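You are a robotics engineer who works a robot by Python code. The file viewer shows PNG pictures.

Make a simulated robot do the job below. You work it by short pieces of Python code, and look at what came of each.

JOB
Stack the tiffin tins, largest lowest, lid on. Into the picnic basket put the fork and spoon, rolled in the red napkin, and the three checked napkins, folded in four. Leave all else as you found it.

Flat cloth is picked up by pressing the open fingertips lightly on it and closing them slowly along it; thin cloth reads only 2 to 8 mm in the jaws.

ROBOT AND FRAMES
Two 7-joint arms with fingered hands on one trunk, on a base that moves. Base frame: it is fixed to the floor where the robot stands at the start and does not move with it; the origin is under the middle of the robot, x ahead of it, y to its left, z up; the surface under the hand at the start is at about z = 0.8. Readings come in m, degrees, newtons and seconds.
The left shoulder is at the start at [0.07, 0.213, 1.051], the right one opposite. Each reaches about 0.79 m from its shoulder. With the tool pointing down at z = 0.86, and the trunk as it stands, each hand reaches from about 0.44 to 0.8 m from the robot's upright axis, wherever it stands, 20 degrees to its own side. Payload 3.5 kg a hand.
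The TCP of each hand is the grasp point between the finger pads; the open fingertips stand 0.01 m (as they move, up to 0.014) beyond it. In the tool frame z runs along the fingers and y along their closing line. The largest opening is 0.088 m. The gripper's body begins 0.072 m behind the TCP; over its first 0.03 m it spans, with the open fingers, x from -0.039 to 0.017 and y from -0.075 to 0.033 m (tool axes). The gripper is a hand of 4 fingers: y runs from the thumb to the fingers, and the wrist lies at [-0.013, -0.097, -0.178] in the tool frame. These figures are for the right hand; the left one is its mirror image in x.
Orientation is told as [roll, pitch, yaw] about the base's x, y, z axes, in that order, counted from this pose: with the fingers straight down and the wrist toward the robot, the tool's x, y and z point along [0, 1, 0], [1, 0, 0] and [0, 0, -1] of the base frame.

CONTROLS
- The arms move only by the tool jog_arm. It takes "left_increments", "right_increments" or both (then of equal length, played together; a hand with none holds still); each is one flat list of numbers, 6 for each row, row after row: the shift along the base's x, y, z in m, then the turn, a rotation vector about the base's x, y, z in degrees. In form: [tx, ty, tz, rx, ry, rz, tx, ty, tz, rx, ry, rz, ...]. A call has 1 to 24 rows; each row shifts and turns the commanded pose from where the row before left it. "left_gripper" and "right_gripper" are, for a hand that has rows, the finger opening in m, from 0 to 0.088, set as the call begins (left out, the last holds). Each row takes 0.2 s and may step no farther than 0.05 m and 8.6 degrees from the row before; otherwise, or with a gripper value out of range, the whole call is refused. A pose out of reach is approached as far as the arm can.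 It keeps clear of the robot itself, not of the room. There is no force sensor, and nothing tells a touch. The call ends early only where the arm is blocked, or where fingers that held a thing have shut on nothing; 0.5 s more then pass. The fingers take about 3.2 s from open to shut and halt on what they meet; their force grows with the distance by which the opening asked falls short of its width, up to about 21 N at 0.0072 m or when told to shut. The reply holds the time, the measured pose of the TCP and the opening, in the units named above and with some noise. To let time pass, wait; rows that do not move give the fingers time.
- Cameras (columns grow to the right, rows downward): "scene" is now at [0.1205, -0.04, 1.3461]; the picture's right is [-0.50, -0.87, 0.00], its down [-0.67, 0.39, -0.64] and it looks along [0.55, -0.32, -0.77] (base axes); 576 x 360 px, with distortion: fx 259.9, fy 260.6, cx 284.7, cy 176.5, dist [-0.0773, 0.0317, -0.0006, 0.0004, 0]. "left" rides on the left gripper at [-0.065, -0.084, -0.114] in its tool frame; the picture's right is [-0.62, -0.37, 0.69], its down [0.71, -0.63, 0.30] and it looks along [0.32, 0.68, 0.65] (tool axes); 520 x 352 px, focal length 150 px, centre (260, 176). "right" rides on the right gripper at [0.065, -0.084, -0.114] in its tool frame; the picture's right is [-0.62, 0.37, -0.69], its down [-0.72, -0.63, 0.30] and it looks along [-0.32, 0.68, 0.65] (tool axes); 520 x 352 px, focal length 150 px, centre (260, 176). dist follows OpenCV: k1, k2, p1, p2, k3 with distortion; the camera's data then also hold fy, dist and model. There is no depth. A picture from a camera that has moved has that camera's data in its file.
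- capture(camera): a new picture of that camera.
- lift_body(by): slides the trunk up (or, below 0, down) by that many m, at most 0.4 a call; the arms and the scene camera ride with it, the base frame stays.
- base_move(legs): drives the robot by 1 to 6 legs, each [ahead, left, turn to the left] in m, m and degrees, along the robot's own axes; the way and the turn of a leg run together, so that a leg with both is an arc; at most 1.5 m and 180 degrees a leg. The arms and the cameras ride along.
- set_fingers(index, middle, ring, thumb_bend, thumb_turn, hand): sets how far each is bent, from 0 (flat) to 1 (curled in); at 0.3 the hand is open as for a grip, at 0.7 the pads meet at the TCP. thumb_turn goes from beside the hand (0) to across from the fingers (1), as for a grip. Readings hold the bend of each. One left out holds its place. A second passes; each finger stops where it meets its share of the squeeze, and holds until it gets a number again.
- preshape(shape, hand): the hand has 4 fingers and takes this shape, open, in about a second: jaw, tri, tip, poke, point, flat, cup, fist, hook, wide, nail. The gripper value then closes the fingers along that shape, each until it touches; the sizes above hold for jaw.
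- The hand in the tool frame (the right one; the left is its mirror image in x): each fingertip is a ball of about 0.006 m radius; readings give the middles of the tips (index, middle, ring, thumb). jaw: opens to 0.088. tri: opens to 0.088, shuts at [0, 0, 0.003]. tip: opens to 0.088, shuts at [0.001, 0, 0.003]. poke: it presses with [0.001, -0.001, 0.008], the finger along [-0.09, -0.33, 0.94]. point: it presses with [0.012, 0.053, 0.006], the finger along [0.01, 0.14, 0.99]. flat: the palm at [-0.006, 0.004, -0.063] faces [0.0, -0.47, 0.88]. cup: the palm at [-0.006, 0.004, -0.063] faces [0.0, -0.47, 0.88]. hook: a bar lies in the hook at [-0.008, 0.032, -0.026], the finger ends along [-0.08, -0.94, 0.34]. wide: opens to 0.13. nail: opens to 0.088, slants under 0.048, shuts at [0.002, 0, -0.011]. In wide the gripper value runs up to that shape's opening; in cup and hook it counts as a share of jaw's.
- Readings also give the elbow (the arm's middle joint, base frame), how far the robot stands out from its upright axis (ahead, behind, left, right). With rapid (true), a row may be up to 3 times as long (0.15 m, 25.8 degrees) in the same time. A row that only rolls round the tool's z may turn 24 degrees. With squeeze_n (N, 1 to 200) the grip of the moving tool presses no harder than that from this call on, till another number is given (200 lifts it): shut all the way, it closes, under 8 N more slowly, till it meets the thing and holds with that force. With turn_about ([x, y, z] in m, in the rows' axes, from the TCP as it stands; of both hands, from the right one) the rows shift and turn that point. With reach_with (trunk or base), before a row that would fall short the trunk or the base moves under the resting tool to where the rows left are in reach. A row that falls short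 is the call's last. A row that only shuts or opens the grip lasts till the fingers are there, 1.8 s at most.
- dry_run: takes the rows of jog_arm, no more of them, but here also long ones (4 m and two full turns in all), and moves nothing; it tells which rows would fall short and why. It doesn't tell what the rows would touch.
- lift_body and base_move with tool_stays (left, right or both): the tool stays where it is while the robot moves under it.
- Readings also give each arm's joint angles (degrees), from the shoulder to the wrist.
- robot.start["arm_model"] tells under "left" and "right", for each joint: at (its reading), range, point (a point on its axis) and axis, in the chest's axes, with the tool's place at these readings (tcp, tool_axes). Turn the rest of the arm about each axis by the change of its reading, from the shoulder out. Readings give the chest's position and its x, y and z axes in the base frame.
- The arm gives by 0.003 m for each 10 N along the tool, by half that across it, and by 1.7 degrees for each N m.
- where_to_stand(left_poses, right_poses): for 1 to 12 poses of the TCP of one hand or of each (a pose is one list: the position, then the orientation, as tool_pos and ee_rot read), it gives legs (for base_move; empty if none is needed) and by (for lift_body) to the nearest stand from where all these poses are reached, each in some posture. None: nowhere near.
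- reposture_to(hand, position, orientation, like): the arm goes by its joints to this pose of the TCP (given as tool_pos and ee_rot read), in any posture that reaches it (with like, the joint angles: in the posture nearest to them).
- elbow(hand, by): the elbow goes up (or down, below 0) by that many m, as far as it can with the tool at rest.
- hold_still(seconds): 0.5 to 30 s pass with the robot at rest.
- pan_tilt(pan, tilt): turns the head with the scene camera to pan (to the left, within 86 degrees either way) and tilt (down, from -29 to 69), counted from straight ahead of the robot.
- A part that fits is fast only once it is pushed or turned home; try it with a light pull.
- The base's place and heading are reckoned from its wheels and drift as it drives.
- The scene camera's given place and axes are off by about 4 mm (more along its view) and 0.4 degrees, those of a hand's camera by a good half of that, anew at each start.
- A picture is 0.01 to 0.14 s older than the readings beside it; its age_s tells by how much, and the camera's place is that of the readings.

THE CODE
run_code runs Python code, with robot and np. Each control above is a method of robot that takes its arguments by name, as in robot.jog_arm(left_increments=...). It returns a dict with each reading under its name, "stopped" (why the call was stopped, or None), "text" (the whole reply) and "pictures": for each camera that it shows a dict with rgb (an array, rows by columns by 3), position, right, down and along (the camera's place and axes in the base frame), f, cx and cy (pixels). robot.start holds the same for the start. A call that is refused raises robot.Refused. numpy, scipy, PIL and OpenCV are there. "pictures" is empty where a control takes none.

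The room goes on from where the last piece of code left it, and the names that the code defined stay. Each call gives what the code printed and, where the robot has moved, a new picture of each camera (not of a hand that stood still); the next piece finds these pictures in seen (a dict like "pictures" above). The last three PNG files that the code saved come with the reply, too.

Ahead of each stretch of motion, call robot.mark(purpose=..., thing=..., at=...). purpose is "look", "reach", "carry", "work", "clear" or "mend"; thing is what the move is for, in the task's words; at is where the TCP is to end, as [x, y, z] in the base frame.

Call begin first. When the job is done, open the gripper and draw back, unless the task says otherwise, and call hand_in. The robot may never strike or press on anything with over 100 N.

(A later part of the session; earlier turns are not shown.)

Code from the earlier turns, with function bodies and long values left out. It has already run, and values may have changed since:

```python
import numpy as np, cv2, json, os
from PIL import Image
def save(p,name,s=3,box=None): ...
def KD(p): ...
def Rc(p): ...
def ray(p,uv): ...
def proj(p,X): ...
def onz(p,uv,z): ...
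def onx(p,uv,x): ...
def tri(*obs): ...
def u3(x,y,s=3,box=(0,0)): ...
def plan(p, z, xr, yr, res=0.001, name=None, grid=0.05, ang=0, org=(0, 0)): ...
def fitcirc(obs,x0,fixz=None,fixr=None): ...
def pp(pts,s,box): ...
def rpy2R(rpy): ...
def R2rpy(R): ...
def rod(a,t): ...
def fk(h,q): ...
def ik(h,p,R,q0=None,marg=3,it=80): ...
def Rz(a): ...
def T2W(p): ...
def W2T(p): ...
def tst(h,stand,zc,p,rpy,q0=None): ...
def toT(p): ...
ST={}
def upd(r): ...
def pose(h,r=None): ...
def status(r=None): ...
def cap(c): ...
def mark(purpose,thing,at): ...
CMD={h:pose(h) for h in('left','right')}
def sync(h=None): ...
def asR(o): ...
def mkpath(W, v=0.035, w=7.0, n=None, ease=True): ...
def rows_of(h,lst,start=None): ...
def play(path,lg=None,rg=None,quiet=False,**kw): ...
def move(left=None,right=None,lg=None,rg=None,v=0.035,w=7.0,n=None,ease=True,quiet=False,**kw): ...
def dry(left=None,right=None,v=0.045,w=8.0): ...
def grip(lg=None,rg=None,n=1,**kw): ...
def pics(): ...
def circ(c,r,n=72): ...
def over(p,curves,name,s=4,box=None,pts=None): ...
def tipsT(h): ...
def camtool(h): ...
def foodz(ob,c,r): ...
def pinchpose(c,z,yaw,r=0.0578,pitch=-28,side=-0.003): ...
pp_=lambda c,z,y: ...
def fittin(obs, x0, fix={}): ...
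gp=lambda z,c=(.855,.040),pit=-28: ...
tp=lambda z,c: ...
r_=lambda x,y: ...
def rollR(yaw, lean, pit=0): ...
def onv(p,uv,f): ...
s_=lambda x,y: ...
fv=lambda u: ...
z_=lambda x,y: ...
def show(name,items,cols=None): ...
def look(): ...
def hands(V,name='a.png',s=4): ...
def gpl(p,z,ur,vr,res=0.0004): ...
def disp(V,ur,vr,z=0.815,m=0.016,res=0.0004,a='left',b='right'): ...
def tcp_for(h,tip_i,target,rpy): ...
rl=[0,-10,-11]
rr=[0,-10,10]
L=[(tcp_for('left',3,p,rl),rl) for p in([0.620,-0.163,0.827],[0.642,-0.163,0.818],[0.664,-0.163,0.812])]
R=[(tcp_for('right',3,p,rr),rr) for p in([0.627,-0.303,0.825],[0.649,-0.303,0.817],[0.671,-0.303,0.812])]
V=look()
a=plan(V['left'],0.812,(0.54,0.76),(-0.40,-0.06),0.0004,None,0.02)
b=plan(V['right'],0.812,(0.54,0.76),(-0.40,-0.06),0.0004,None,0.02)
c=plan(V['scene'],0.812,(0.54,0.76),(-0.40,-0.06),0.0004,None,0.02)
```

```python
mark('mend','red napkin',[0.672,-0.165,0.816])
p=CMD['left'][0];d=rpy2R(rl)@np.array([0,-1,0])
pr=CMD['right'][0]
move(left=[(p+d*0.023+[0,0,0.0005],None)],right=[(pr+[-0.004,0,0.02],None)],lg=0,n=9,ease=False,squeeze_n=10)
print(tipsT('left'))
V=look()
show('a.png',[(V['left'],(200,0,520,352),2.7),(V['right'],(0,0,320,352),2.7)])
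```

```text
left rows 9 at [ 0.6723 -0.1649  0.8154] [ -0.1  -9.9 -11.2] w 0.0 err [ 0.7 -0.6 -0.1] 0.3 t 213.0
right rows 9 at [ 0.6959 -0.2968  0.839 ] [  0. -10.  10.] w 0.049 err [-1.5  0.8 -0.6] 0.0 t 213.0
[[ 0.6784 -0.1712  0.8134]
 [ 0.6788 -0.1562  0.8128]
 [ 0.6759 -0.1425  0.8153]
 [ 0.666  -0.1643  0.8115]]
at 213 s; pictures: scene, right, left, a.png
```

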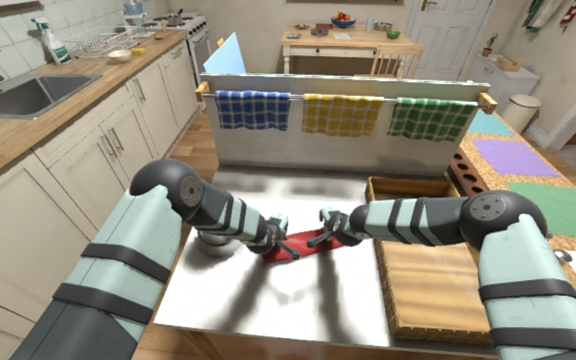

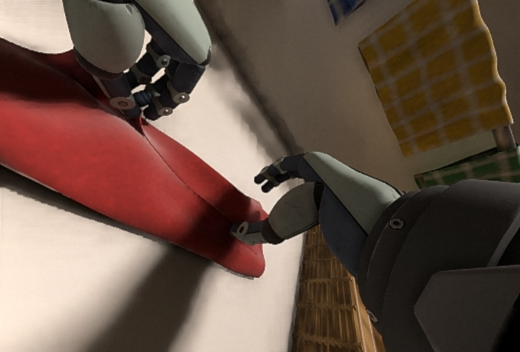

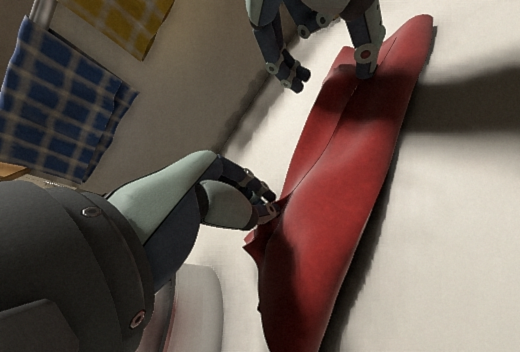

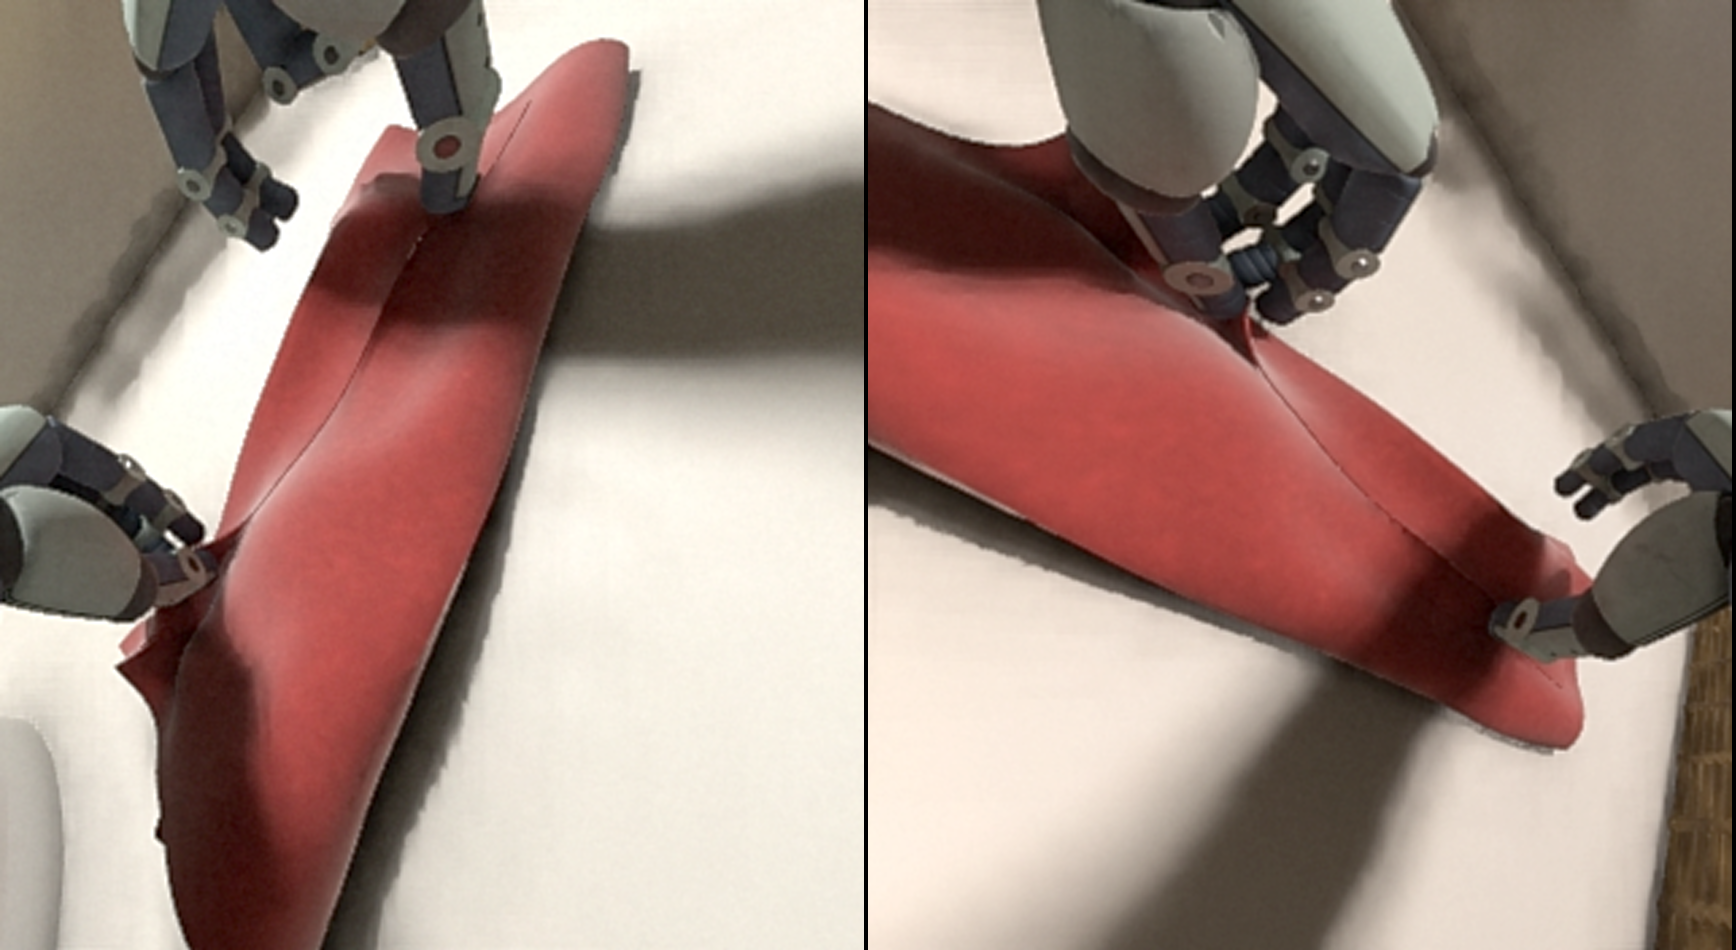

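```python
mark('mend','red napkin',[0.668,-0.165,0.86])
move(left=[([0.672,-0.165,0.835],None),([0.668,-0.163,0.860],[0,-5,-11])],n=5)
print(tipsT('left'))
V=look()
show('a.png',[(V['left'],(200,0,520,352),2.7),(V['right'],(0,0,320,352),2.7)])
plan(V['scene'],0.812,(0.54,0.76),(-0.40,-0.06),0.0004,'p1.png',0.02)
```

```text
left rows 5 at [ 0.6682 -0.1636  0.8598] [  0.1  -5.2 -11.2] w 0.0 err [ 0.2 -0.6 -0.2] 0.3 t 214.4
[[ 0.6709 -0.1705  0.856 ]
 [ 0.6709 -0.1547  0.8569]
 [ 0.6743 -0.1412  0.8595]
 [ 0.6645 -0.1632  0.8561]]
at 214 s; pictures: scene, left, a.png, p1.png
```

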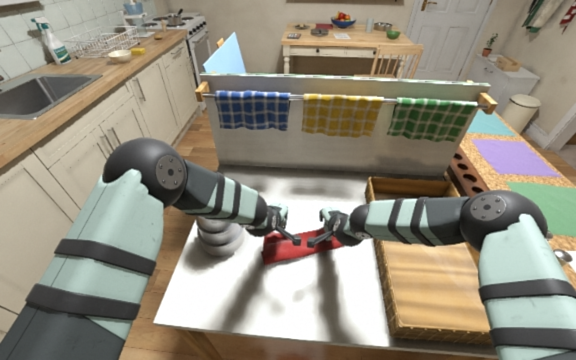

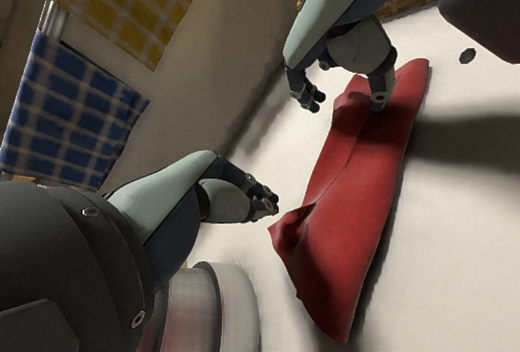

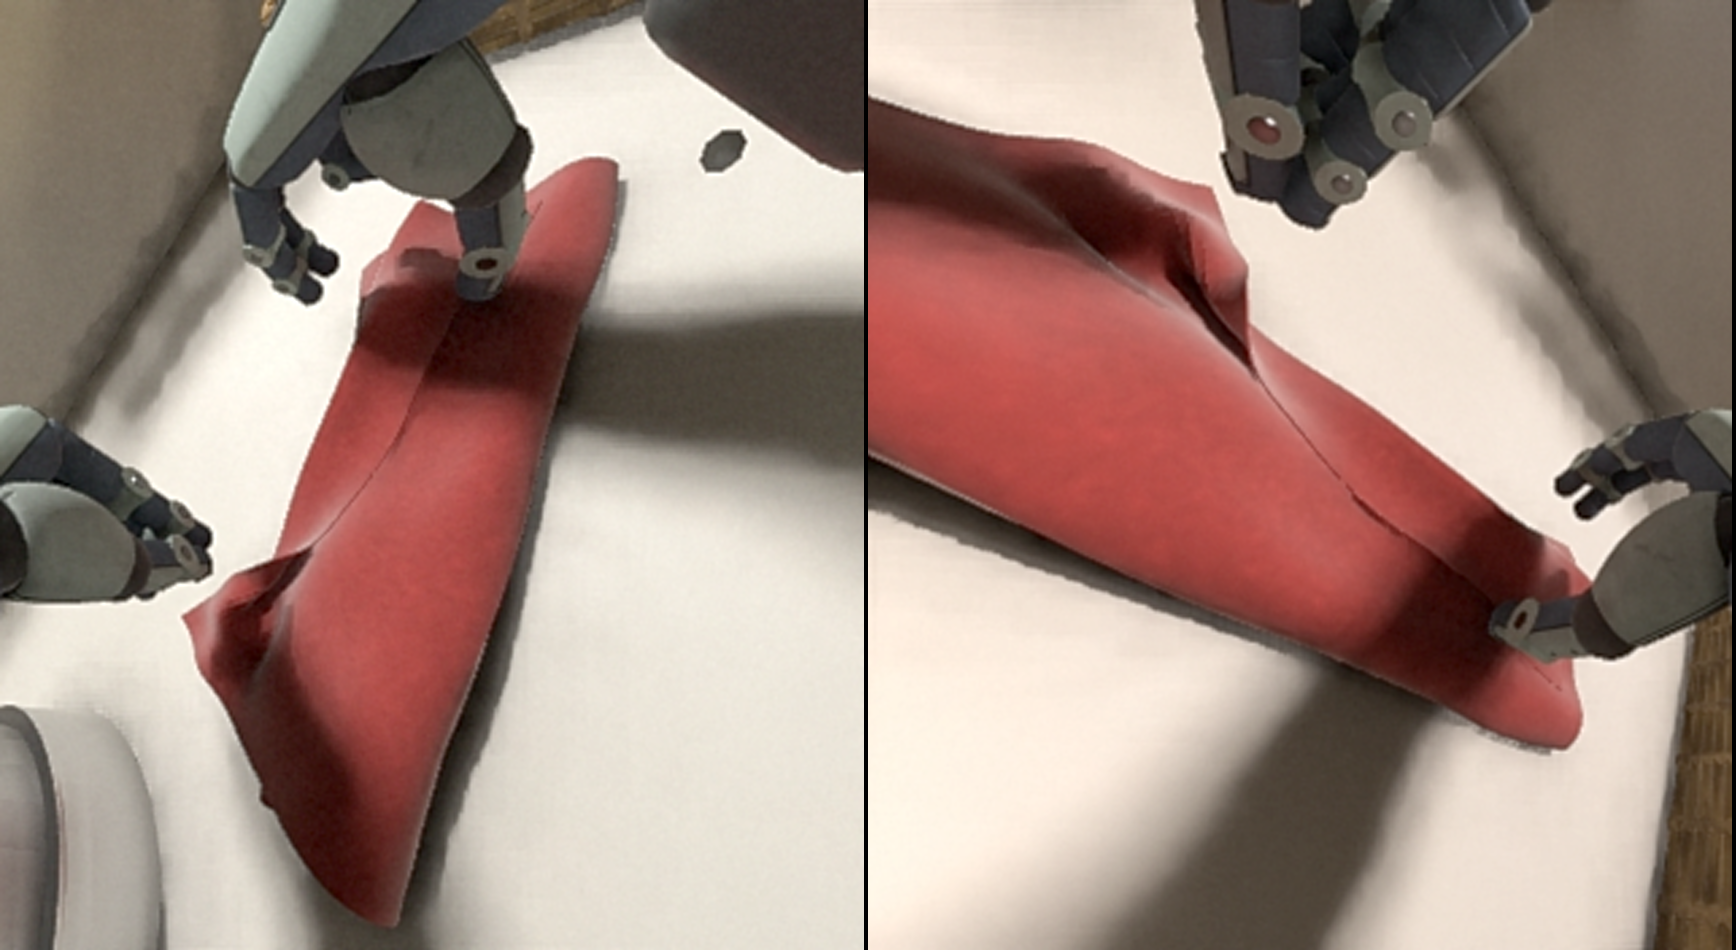

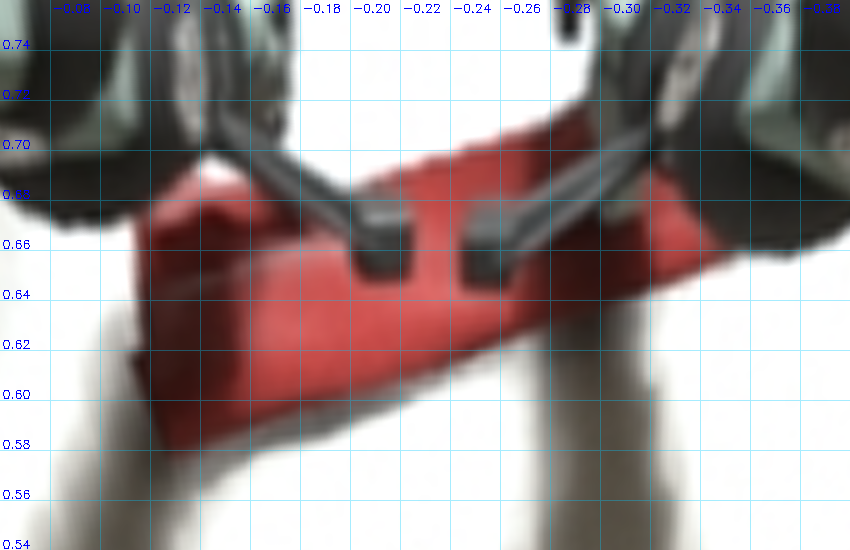

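```python
def avg(cam,n=10):
    ps=[cap(cam) for _ in range(n)]
    p=dict(ps[-1]);p['rgb']=np.mean([q['rgb'].astype('f4') for q in ps],0).astype('f4')
    for k in('position','right','down','along'): p[k]=np.mean([q[k] for q in ps],0)
    return p
def shifted(p,d):
    q=dict(p);q['position']=np.array(p['position'])+np.array(d);return q
def sweep(pa,pb,ur,vr,zs,res=0.0005,win=9):
    best=[]
    hp=lambda X:cv2.GaussianBlur(X,(0,0),1.0)-cv2.GaussianBlur(X,(0,0),5)
    G=lambda X:cv2.GaussianBlur(X,(0,0),win)
    for z in zs:
        A=hp(np.log(plan(pa,z,ur,vr,res,None,0).sum(2).clip(0)+20));B=hp(np.log(plan(pb,z,ur,vr,res,None,0).sum(2).clip(0)+20))
        A=np.tanh(A/0.01);B=np.tanh(B/0.01)
        best.append(G(A*B)/np.sqrt(G(A*A)*G(B*B)+1e-9))
    C=np.array(best);return np.array(zs)[C.argmax(0)],C.max(0)
AL=avg('left');AR=avg('right')
print(ST['clock'],AL['position'],AR['position'])
ur=(0.56,0.76);vr=(-0.38,-0.08)
zs=np.arange(0.795,0.84,0.001)
for du in(0.005,0.0065,0.008,0.0095,0.011):
    Z,C=sweep(shifted(AL,[du,-0.003,0]),AR,ur,vr,zs)
    im=plan(AR,0.815,ur,vr,0.0005,None,0);m=(im[...,0]>1.6*im[...,1])&(im[...,0]>40)
    print(du,C[m].mean(),np.median(Z[m]))
a=plan(AL,0.815,ur,vr,0.0005,None,0);b=plan(AR,0.815,ur,vr,0.0005,None,0)
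hp=lambda X:(128+(cv2.GaussianBlur(X,(0,0),1.0)-cv2.GaussianBlur(X,(0,0),5))*4000).clip(0,255).astype('u1')
Image.fromarray(np.hstack([hp(np.log(a.sum(2).clip(0)+20)),hp(np.log(b.sum(2).clip(0)+20))])).save('p1.png')
```

```text
214.4 [ 0.5637 -0.2099  0.9651] [ 0.5836 -0.251   0.9377]
0.005 0.3787362 0.8270000000000001
0.0065 0.4274833 0.8280000000000001
0.008 0.49375996 0.8260000000000001
0.0095 0.61912364 0.8220000000000001
0.011 0.73631674 0.8160000000000001
at 217 s; pictures: p1.png
```

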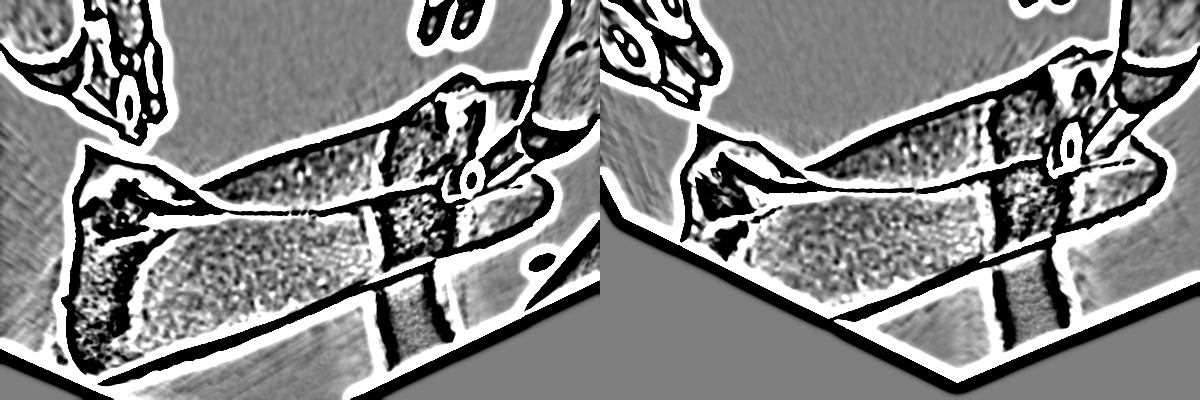

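```python
ur0=(0.585,0.635);vr0=(-0.325,-0.235)
B=np.log(plan(AR,0.80,ur0,vr0,0.0005,None,0).sum(2).clip(0)+20)
imB=plan(AR,0.80,ur0,vr0,0.0005,None,0)
mk=(imB[...,0]<1.35*imB[...,1])&(imB.sum(2)>40);mk=cv2.erode(mk.astype('u1'),np.ones((7,7)))>0
res=[]
for du in np.arange(0.006,0.016,0.0005):
    for dv in np.arange(-0.010,0.002,0.0005):
        A=np.log(plan(shifted(AL,[du,dv,0]),0.80,ur0,vr0,0.0005,None,0).sum(2).clip(0)+20)
        res.append((np.corrcoef(A[mk],B[mk])[0,1],du,dv))
res.sort(reverse=True);print(np.round(res[:6],4))
du,dv=res[0][1:]
for du2 in (du-0.001,du,du+0.001,du+0.002):
    Z,C=sweep(shifted(AL,[du2,dv,0]),AR,ur,vr,zs);print(du2,C[m].mean(),np.median(Z[m]))
```

```text
[[ 0.9513  0.009  -0.0065]
 [ 0.9508  0.0095 -0.007 ]
 [ 0.9507  0.009  -0.007 ]
 [ 0.9501  0.0095 -0.0075]
 [ 0.9492  0.009  -0.006 ]
 [ 0.9491  0.0095 -0.0065]]
0.008000000000000004 0.4902742 0.8290000000000001
0.009000000000000003 0.59060335 0.8310000000000001
0.010000000000000002 0.7205634 0.8290000000000001
0.011000000000000003 0.7417459 0.8260000000000001
at 217 s; pictures: none, as the robot has not moved
```

```python
zs=np.arange(0.795,0.85,0.001)
Z,C=sweep(shifted(AL,[0.0105,-0.0065,0]),AR,ur,vr,zs,win=7)
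col=cv2.applyColorMap(((Z-0.80)/0.045*255).clip(0,255).astype('u1'),cv2.COLORMAP_JET)[...,::-1].copy()
col[(C<0.55)|~m]=0
base=plan(AR,0.825,ur,vr,0.0005,None,0.02).clip(0,255).astype('u1')
im=np.hstack([col,base]);Image.fromarray(cv2.resize(im,None,fx=1.6,fy=1.6)).save('p1.png')
for v in(-0.15,-0.18,-0.21,-0.23,-0.25,-0.27,-0.29,-0.31,-0.33):
    j=int((vr[1]-v)/0.0005)
    print(v,' '.join('%3d'%((Z[int((ur[1]-u)/0.0005),j]-0.8)*1000) if (C[int((ur[1]-u)/0.0005),j]>0.55 and m[int((ur[1]-u)/0.0005),j]) else '  .' for u in np.arange(0.60,0.745,0.005)))
print('     ',' '.join('%3d'%round(u*1000) for u in np.arange(0.60,0.745,0.005)))
```

```text
-0.15   .   .   .   .   .  -5  -5  25  25  23  20   .   .   .   .  26  24  24   .   .   .   .   .   .   .   .   .   .   .   .
-0.18   .   .   .  45  35  34  33  32  31  29  29  25   .   .  33   .   .   .   .   .   .   .   .   .   .   .   .   .   .   .
-0.21   .   .  32  32  33  33  33  33  33  32  31  31  28  27  24  23  24  24   .   .   .   .   .   .   .   .   .   .   .   .
-0.23   .   .   .  16  30  31  31  30  29  28  28  28  28  26  26  29  30  31  31  27   .   .   .   .   .   .   .   .   .   .
-0.25   .   .   .   .   .  48  30  29  26  26  27  27  27  27  28  29  36  37  35  32   8   .   .   .   .   .   .   .   .   .
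-0.27   .   .   .   .   .   .  12  24  21  19  19  21  33  29  26  22  39  39  39  38  34  49  49   .   .   .   .   .   .   .
-0.29   .   .   .   .   .   .   .   .  18   .   .   .   .   .   .   .   .   .   .   .   .  49  49  26   .   .   .   .   .   .
-0.31   .   .   .   .   .   .   .   .   .  19   .   .   .   .   .   .   .   .   .   .  43  42  39  36  32   .   .   .   .   .
-0.33   .   .   .   .   .   .   .   .   .   .  22  19  31  24  22   .   .   .   .   .   .   .   .  44  42   .   .   .   .   .
      600 605 610 615 620 625 630 635 640 645 650 655 660 665 670 675 680 685 690 695 700 705 710 715 720 725 730 735 740 745
at 217 s; pictures: p1.png
```

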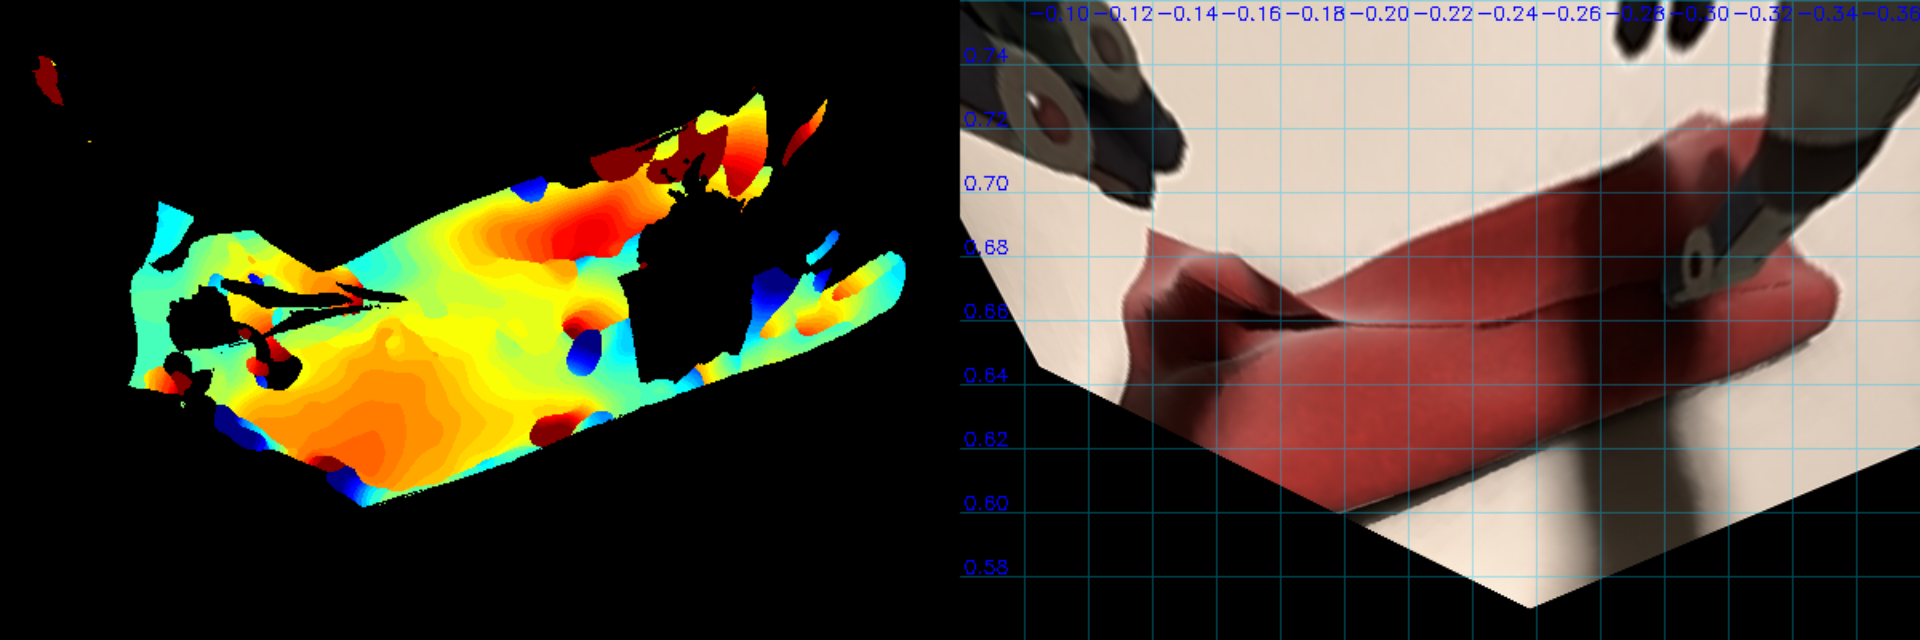

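```python
rr=[0,-12,26]
mark('mend','red napkin',[0.72,-0.24,0.836])
L=[([0.625,-0.152,0.880],[0,-2,-7]),([0.605,-0.150,0.885],[0,0,-5])]
R=[(tcp_for('right',3,[0.660,-0.272,0.835],[0,-11,20]),[0,-11,20]),(tcp_for('right',3,[0.662,-0.260,0.819],rr),rr)]
move(left=L,right=R,lg=0.07,n=6,squeeze_n=200)
R=[(tcp_for('right',3,p,rr),rr) for p in([0.676,-0.257,0.820],[0.686,-0.255,0.826],[0.698,-0.252,0.829])]
move(right=R,n=5)
print(tipsT('right'))
V=look()
show('a.png',[(V['left'],(200,0,520,352),2.7),(V['right'],(60,60,320,346),3.3)])
```

```text
left rows 6 at [ 0.6051 -0.1502  0.8849] [ 0.1  0.  -5.1] w 0.0689 err [ 0.1 -0.2 -0.1] 0.1 t 218.3
right rows 6 at [ 0.6883 -0.2452  0.8274] [ -0.  -12.1  25.9] w 0.049 err [-1.1  1.3 -0.2] 0.1 t 218.3
right rows 5 at [ 0.725  -0.2379  0.837 ] [  0.  -12.1  25.8] w 0.049 err [-0.5  0.6 -0.6] 0.2 t 219.7
[[ 0.7493 -0.218   0.8408]
 [ 0.756  -0.2309  0.8404]
 [ 0.7198 -0.2632  0.8816]
 [ 0.6975 -0.2513  0.8283]]
at 220 s; pictures: scene, right, left, a.png
```

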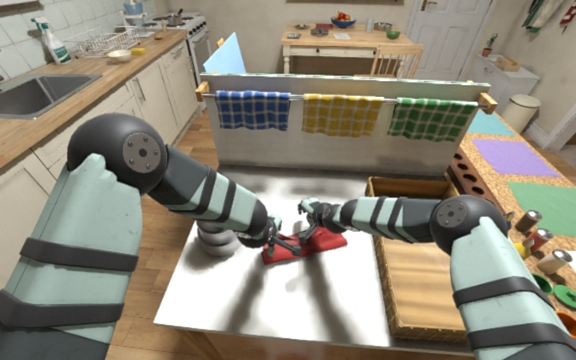

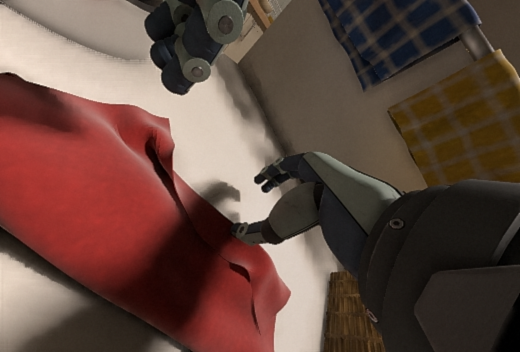

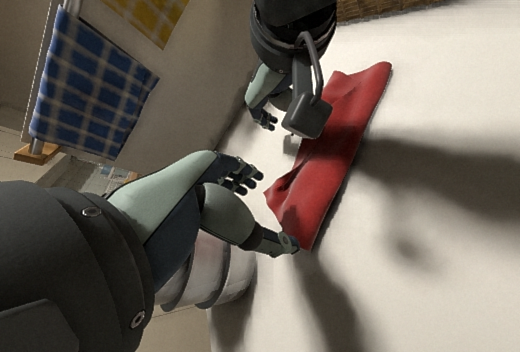

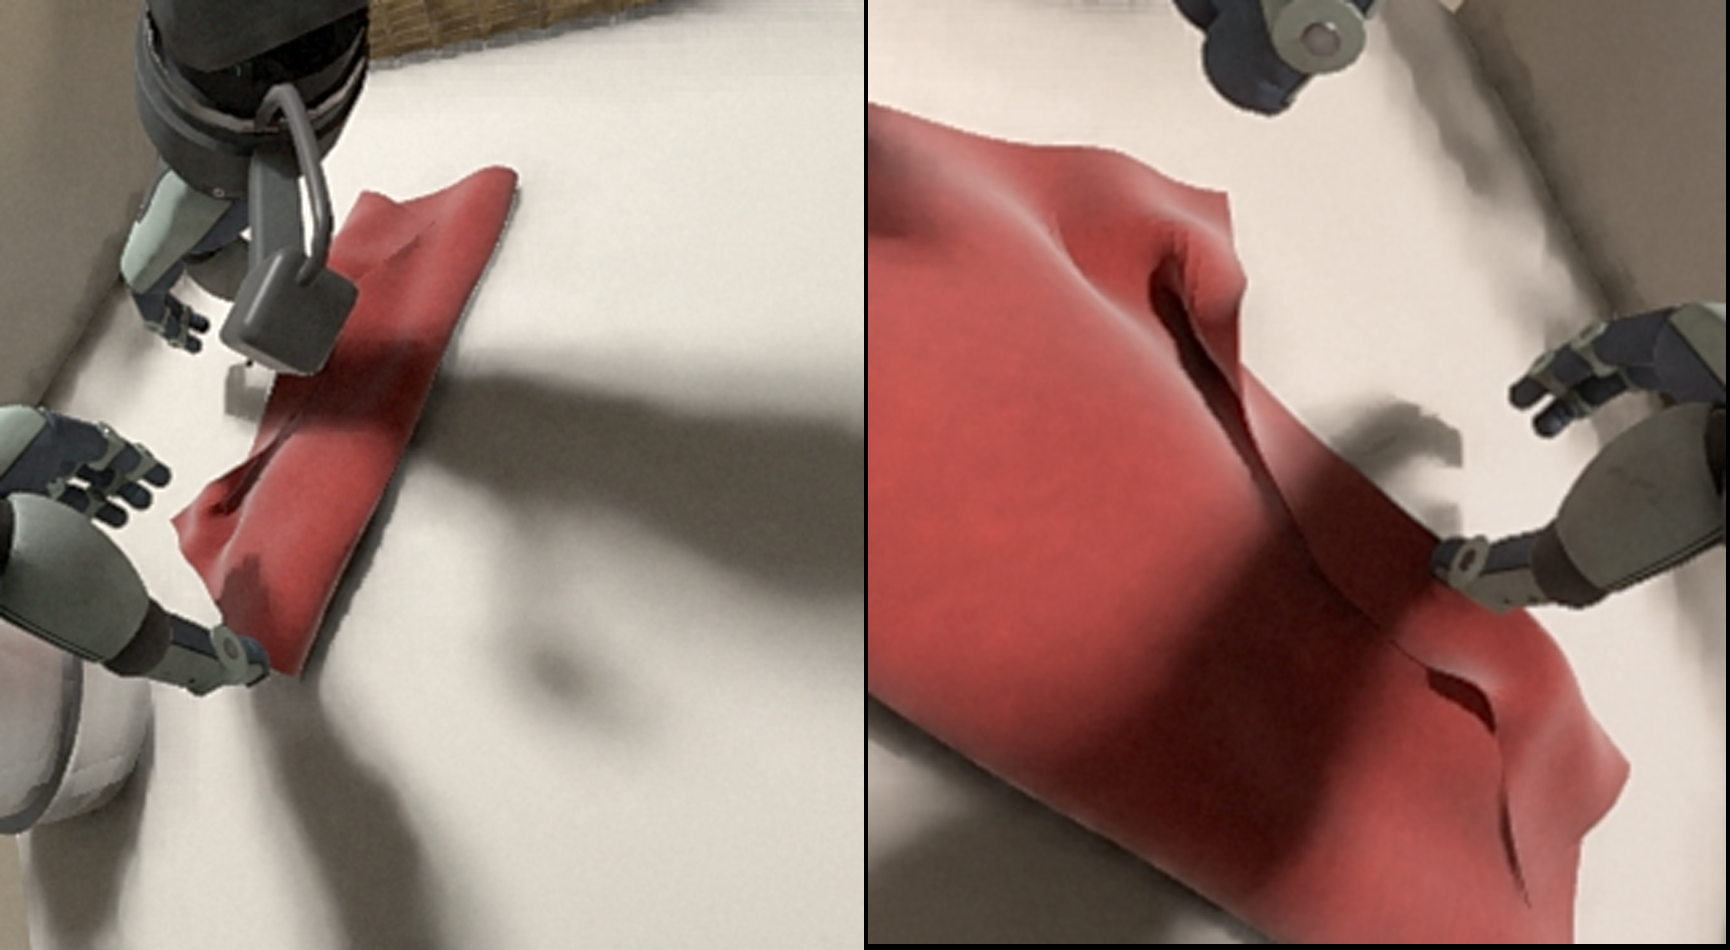

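```python
a=plan(V['left'],0.812,(0.56,0.78),(-0.38,-0.08),0.00035,None,0.02)
b=plan(V['right'],0.812,(0.56,0.78),(-0.38,-0.08),0.00035,None,0.02)
Image.fromarray(np.hstack([a,b])).save('p1.png')
plan(V['scene'],0.812,(0.56,0.78),(-0.38,-0.08),0.00035,'p2.png',0.02)
```

```text
at 220 s; pictures: p1.png, p2.png
```

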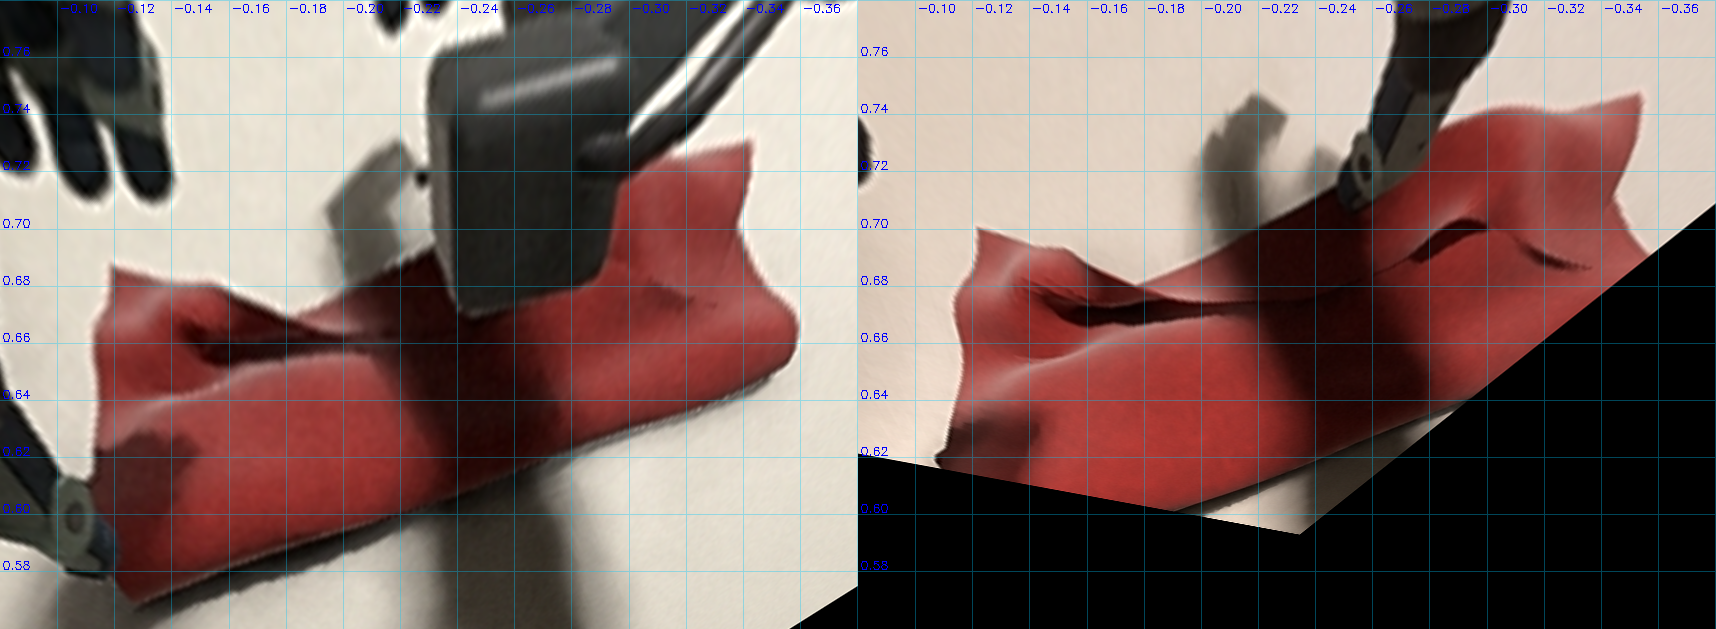

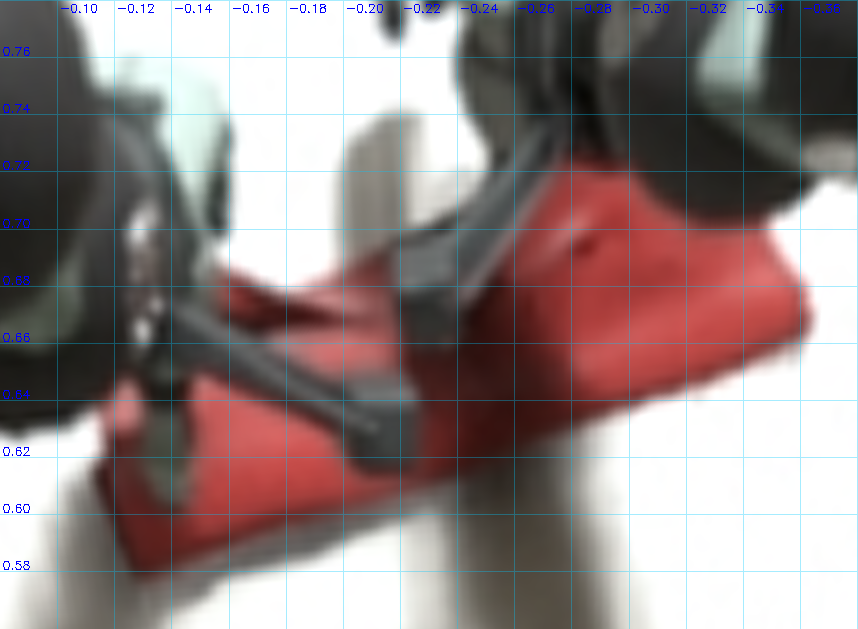

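```python
rl=[0,-12,-14]
mark('mend','red napkin',[0.735,-0.235,0.822])
L=[(tcp_for('left',3,[0.62,-0.150,0.865],[0,-6,-10]),[0,-6,-10]),(tcp_for('left',3,[0.654,-0.154,0.835],rl),rl),(tcp_for('left',3,[0.660,-0.158,0.811],rl),rl)]
R=[([0.715,-0.33,0.885],[0,-8,22]),([0.69,-0.43,0.915],[0,-4,20]),([0.67,-0.50,0.92],[0,0,20])]
dry(left=L,right=R)
move(left=L,right=R,v=0.04)
L=[(tcp_for('left',3,p,rl),rl) for p in([0.675,-0.185,0.811],[0.696,-0.222,0.8115])]
move(left=L,n=6)
print(tipsT('left'))
V=look()
show('a.png',[(V['left'],(200,0,520,352),2.7),(V['right'],(0,0,320,352),2.7)])
```

```text
every row is in reach
left fingertips at the last pose, as now bent (base frame): [[0.694, -0.312, 0.827], [0.699, -0.299, 0.827], [0.705, -0.286, 0.83], [0.621, -0.274, 0.811]]
right fingertips at the last pose, as now bent (base frame): [[0.599, -0.598, 0.917], [0.602, -0.612, 0.917], [0.568, -0.632, 0.967], [0.538, -0.616, 0.918]]
left rows 9 at [ 0.6998 -0.1694  0.822 ] [  0.3 -12.  -14.1] w 0.0689 err [ 0.4 -0.8 -0.1] 0.3 t 222.0
right rows 9 at [ 0.6692 -0.5004  0.9193] [ 0.1  0.1 20.1] w 0.049 err [-0.8 -0.4 -0.7] 0.2 t 222.0
left rows 6 at [ 0.7356 -0.2334  0.8219] [  0.4 -12.  -14.2] w 0.0689 err [ 0.2 -0.9 -0.7] 0.4 t 223.7
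[[ 0.7738 -0.2485  0.8278]
 [ 0.7774 -0.2347  0.8276]
 [ 0.7798 -0.2213  0.8309]
 [ 0.6962 -0.2227  0.8108]]
at 224 s; pictures: scene, right, left, a.png
```

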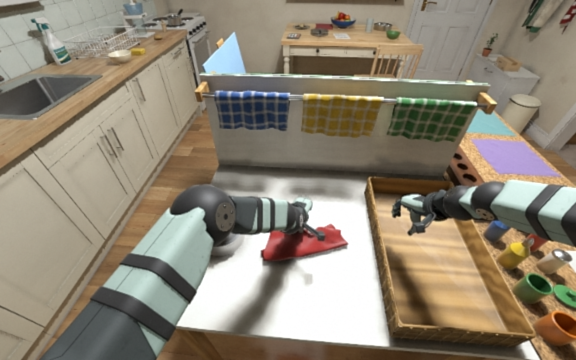

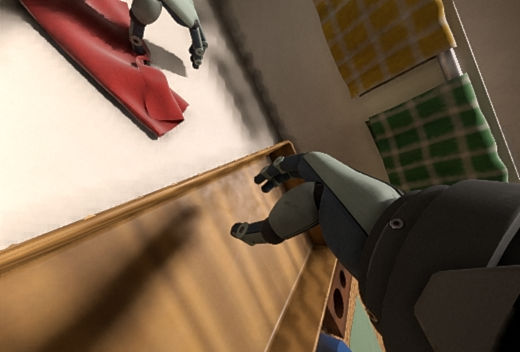

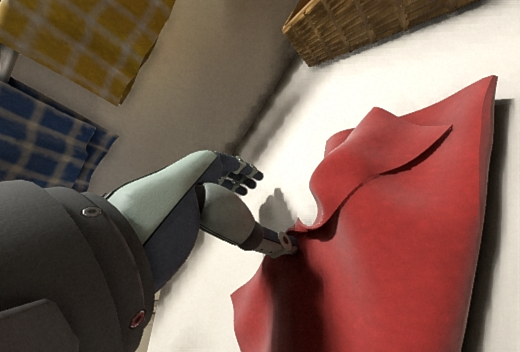

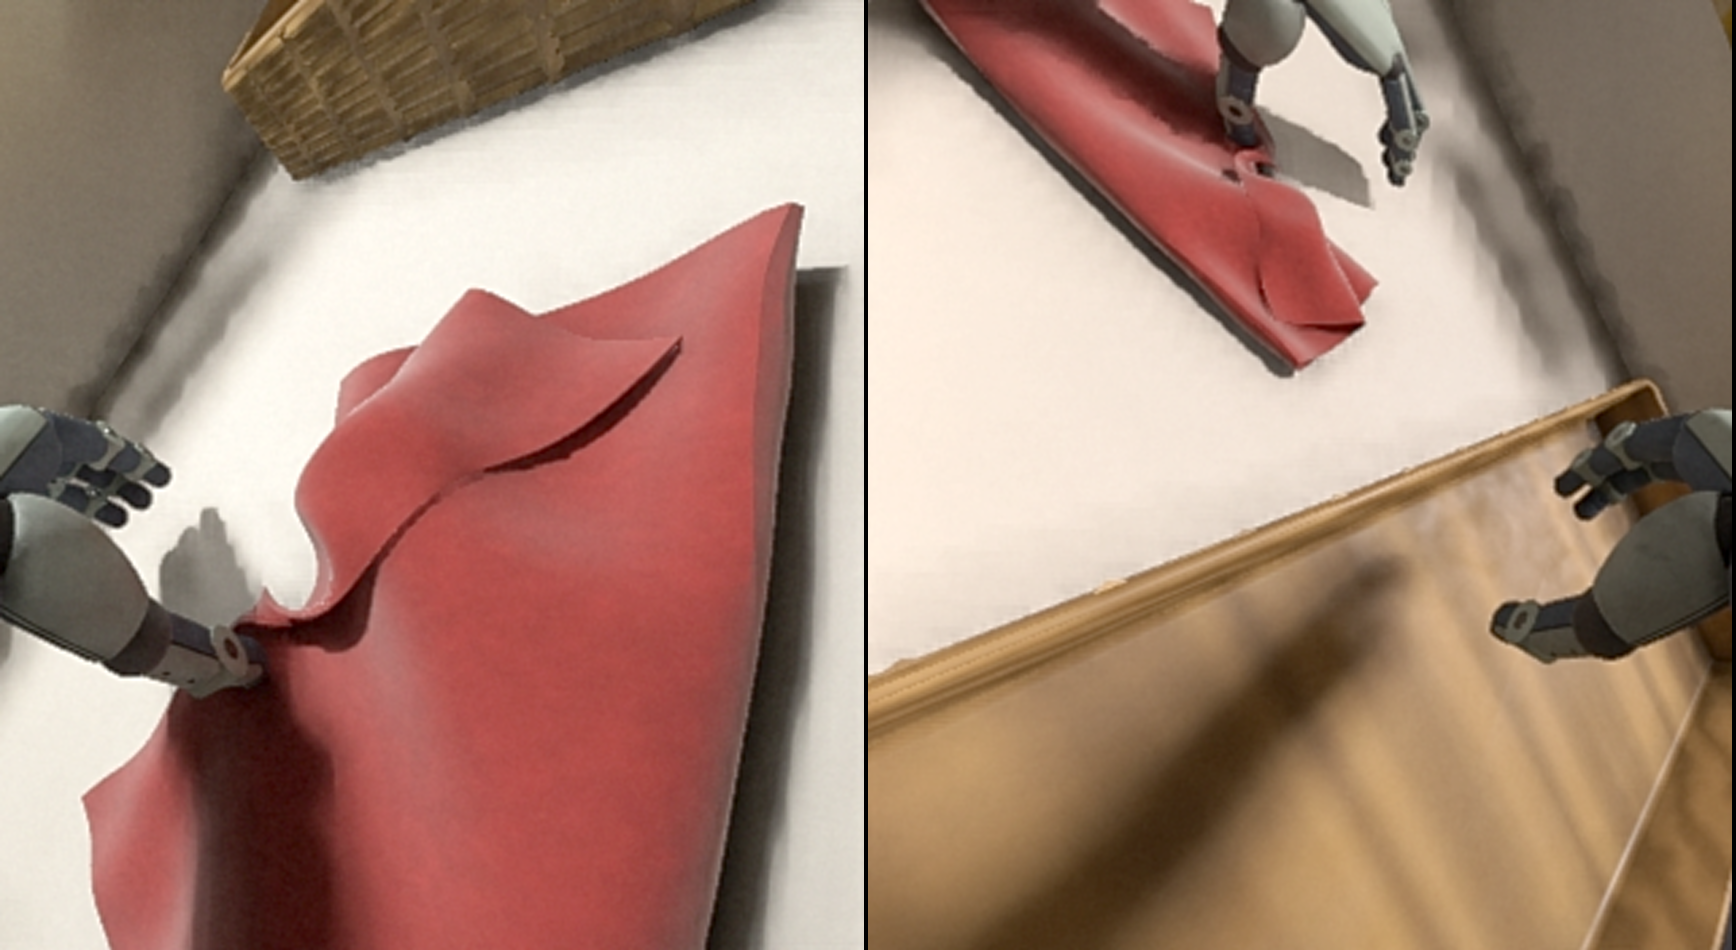

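```python
a=plan(V['left'],0.815,(0.56,0.78),(-0.40,-0.10),0.00035,None,0.02)
b=plan(V['right'],0.815,(0.56,0.78),(-0.40,-0.10),0.00035,None,0.02)
Image.fromarray(np.hstack([a,b])).save('p1.png')
plan(V['scene'],0.815,(0.56,0.78),(-0.40,-0.10),0.00035,'p2.png',0.02)
AR=avg('right',6);AR['rgb']=AR['rgb'].astype('u1')
save(AR,'r.png',10,(90,30,210,150))
print(V['left']['position'],V['right']['position'])
```

```text
[ 0.6172 -0.2716  0.9147] [ 0.5679 -0.4682  1.0348]
at 224 s; pictures: p1.png, p2.png, r.png
```

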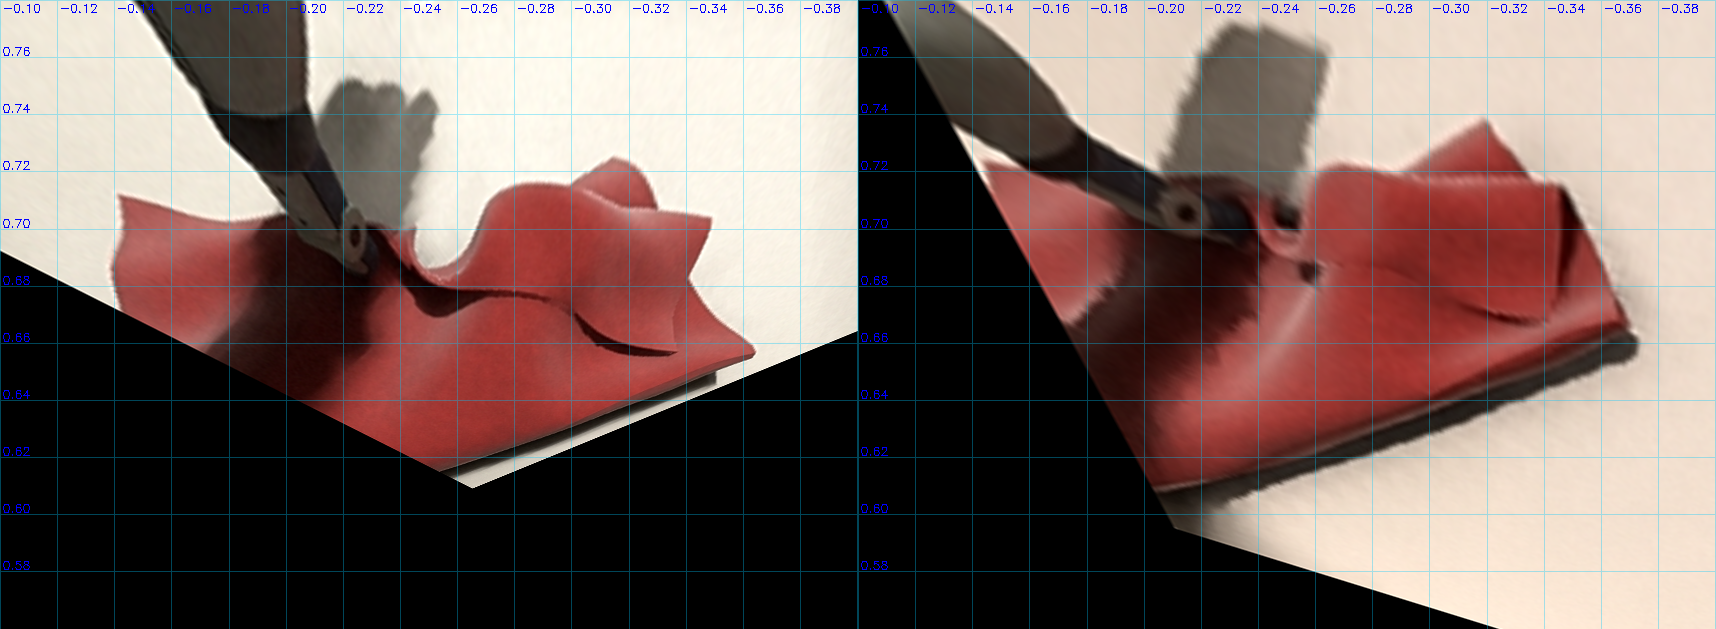

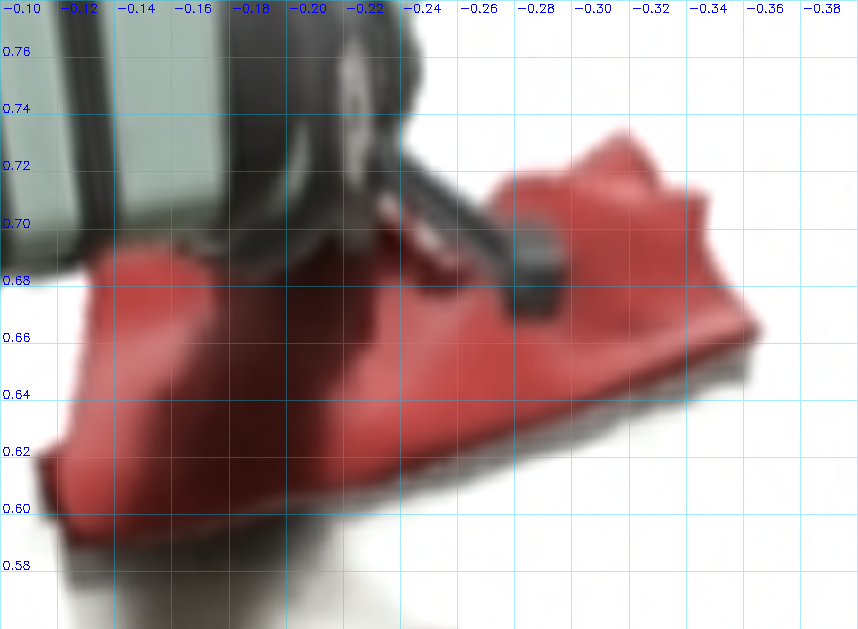

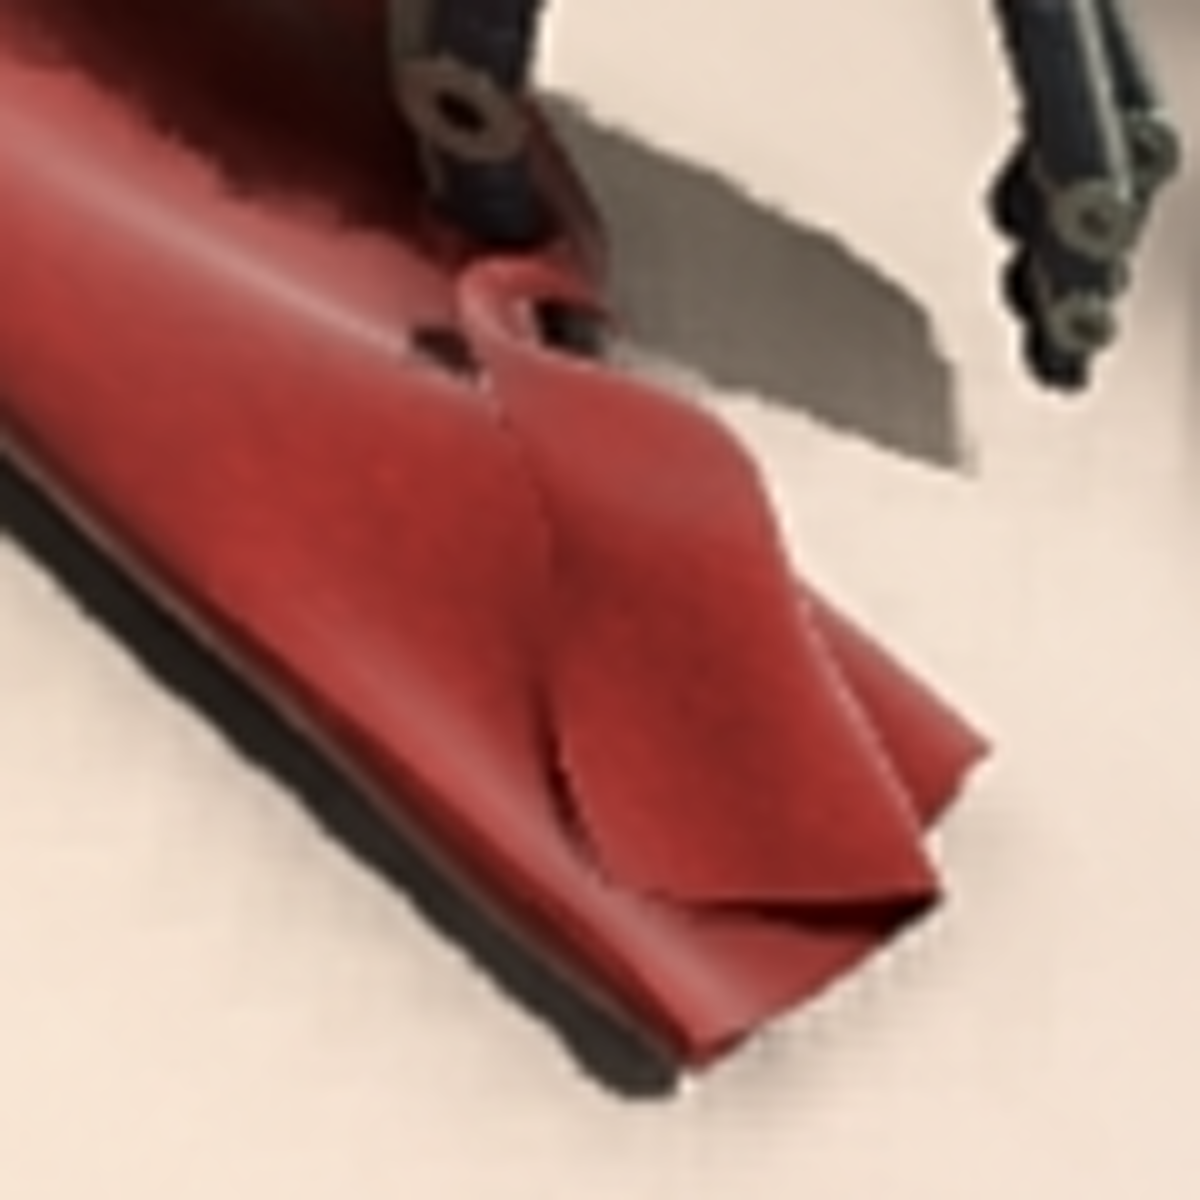

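```python
PL=shifted(V['left'],[0.0095,-0.004,0])
for nm,a,b in [('corner',(452.6,125.2),(151,118.5)),('crest end',(374.8,107.4),(184,119.5)),('near fold end',(496.3,75.9),(160,137)),('hem mid',(380,174.5),(144.5,96))]:
    print(nm,tri((PL,a),(V['right'],b)))
print(onz(V['right'],(189,104.5),0.805))
```

```text
corner (array([ 0.6678, -0.3416,  0.8137]), [0.0012, 0.0012])
crest end (array([ 0.7107, -0.3497,  0.8188]), [0.0017, 0.0017])
near fold end (array([ 0.6667, -0.3697,  0.8129]), [0.0011, 0.0011])
hem mid (array([ 0.6786, -0.3055,  0.8129]), [0.0014, 0.0014])
[ 0.7462 -0.3132  0.805 ]
at 224 s; pictures: none, as the robot has not moved
```

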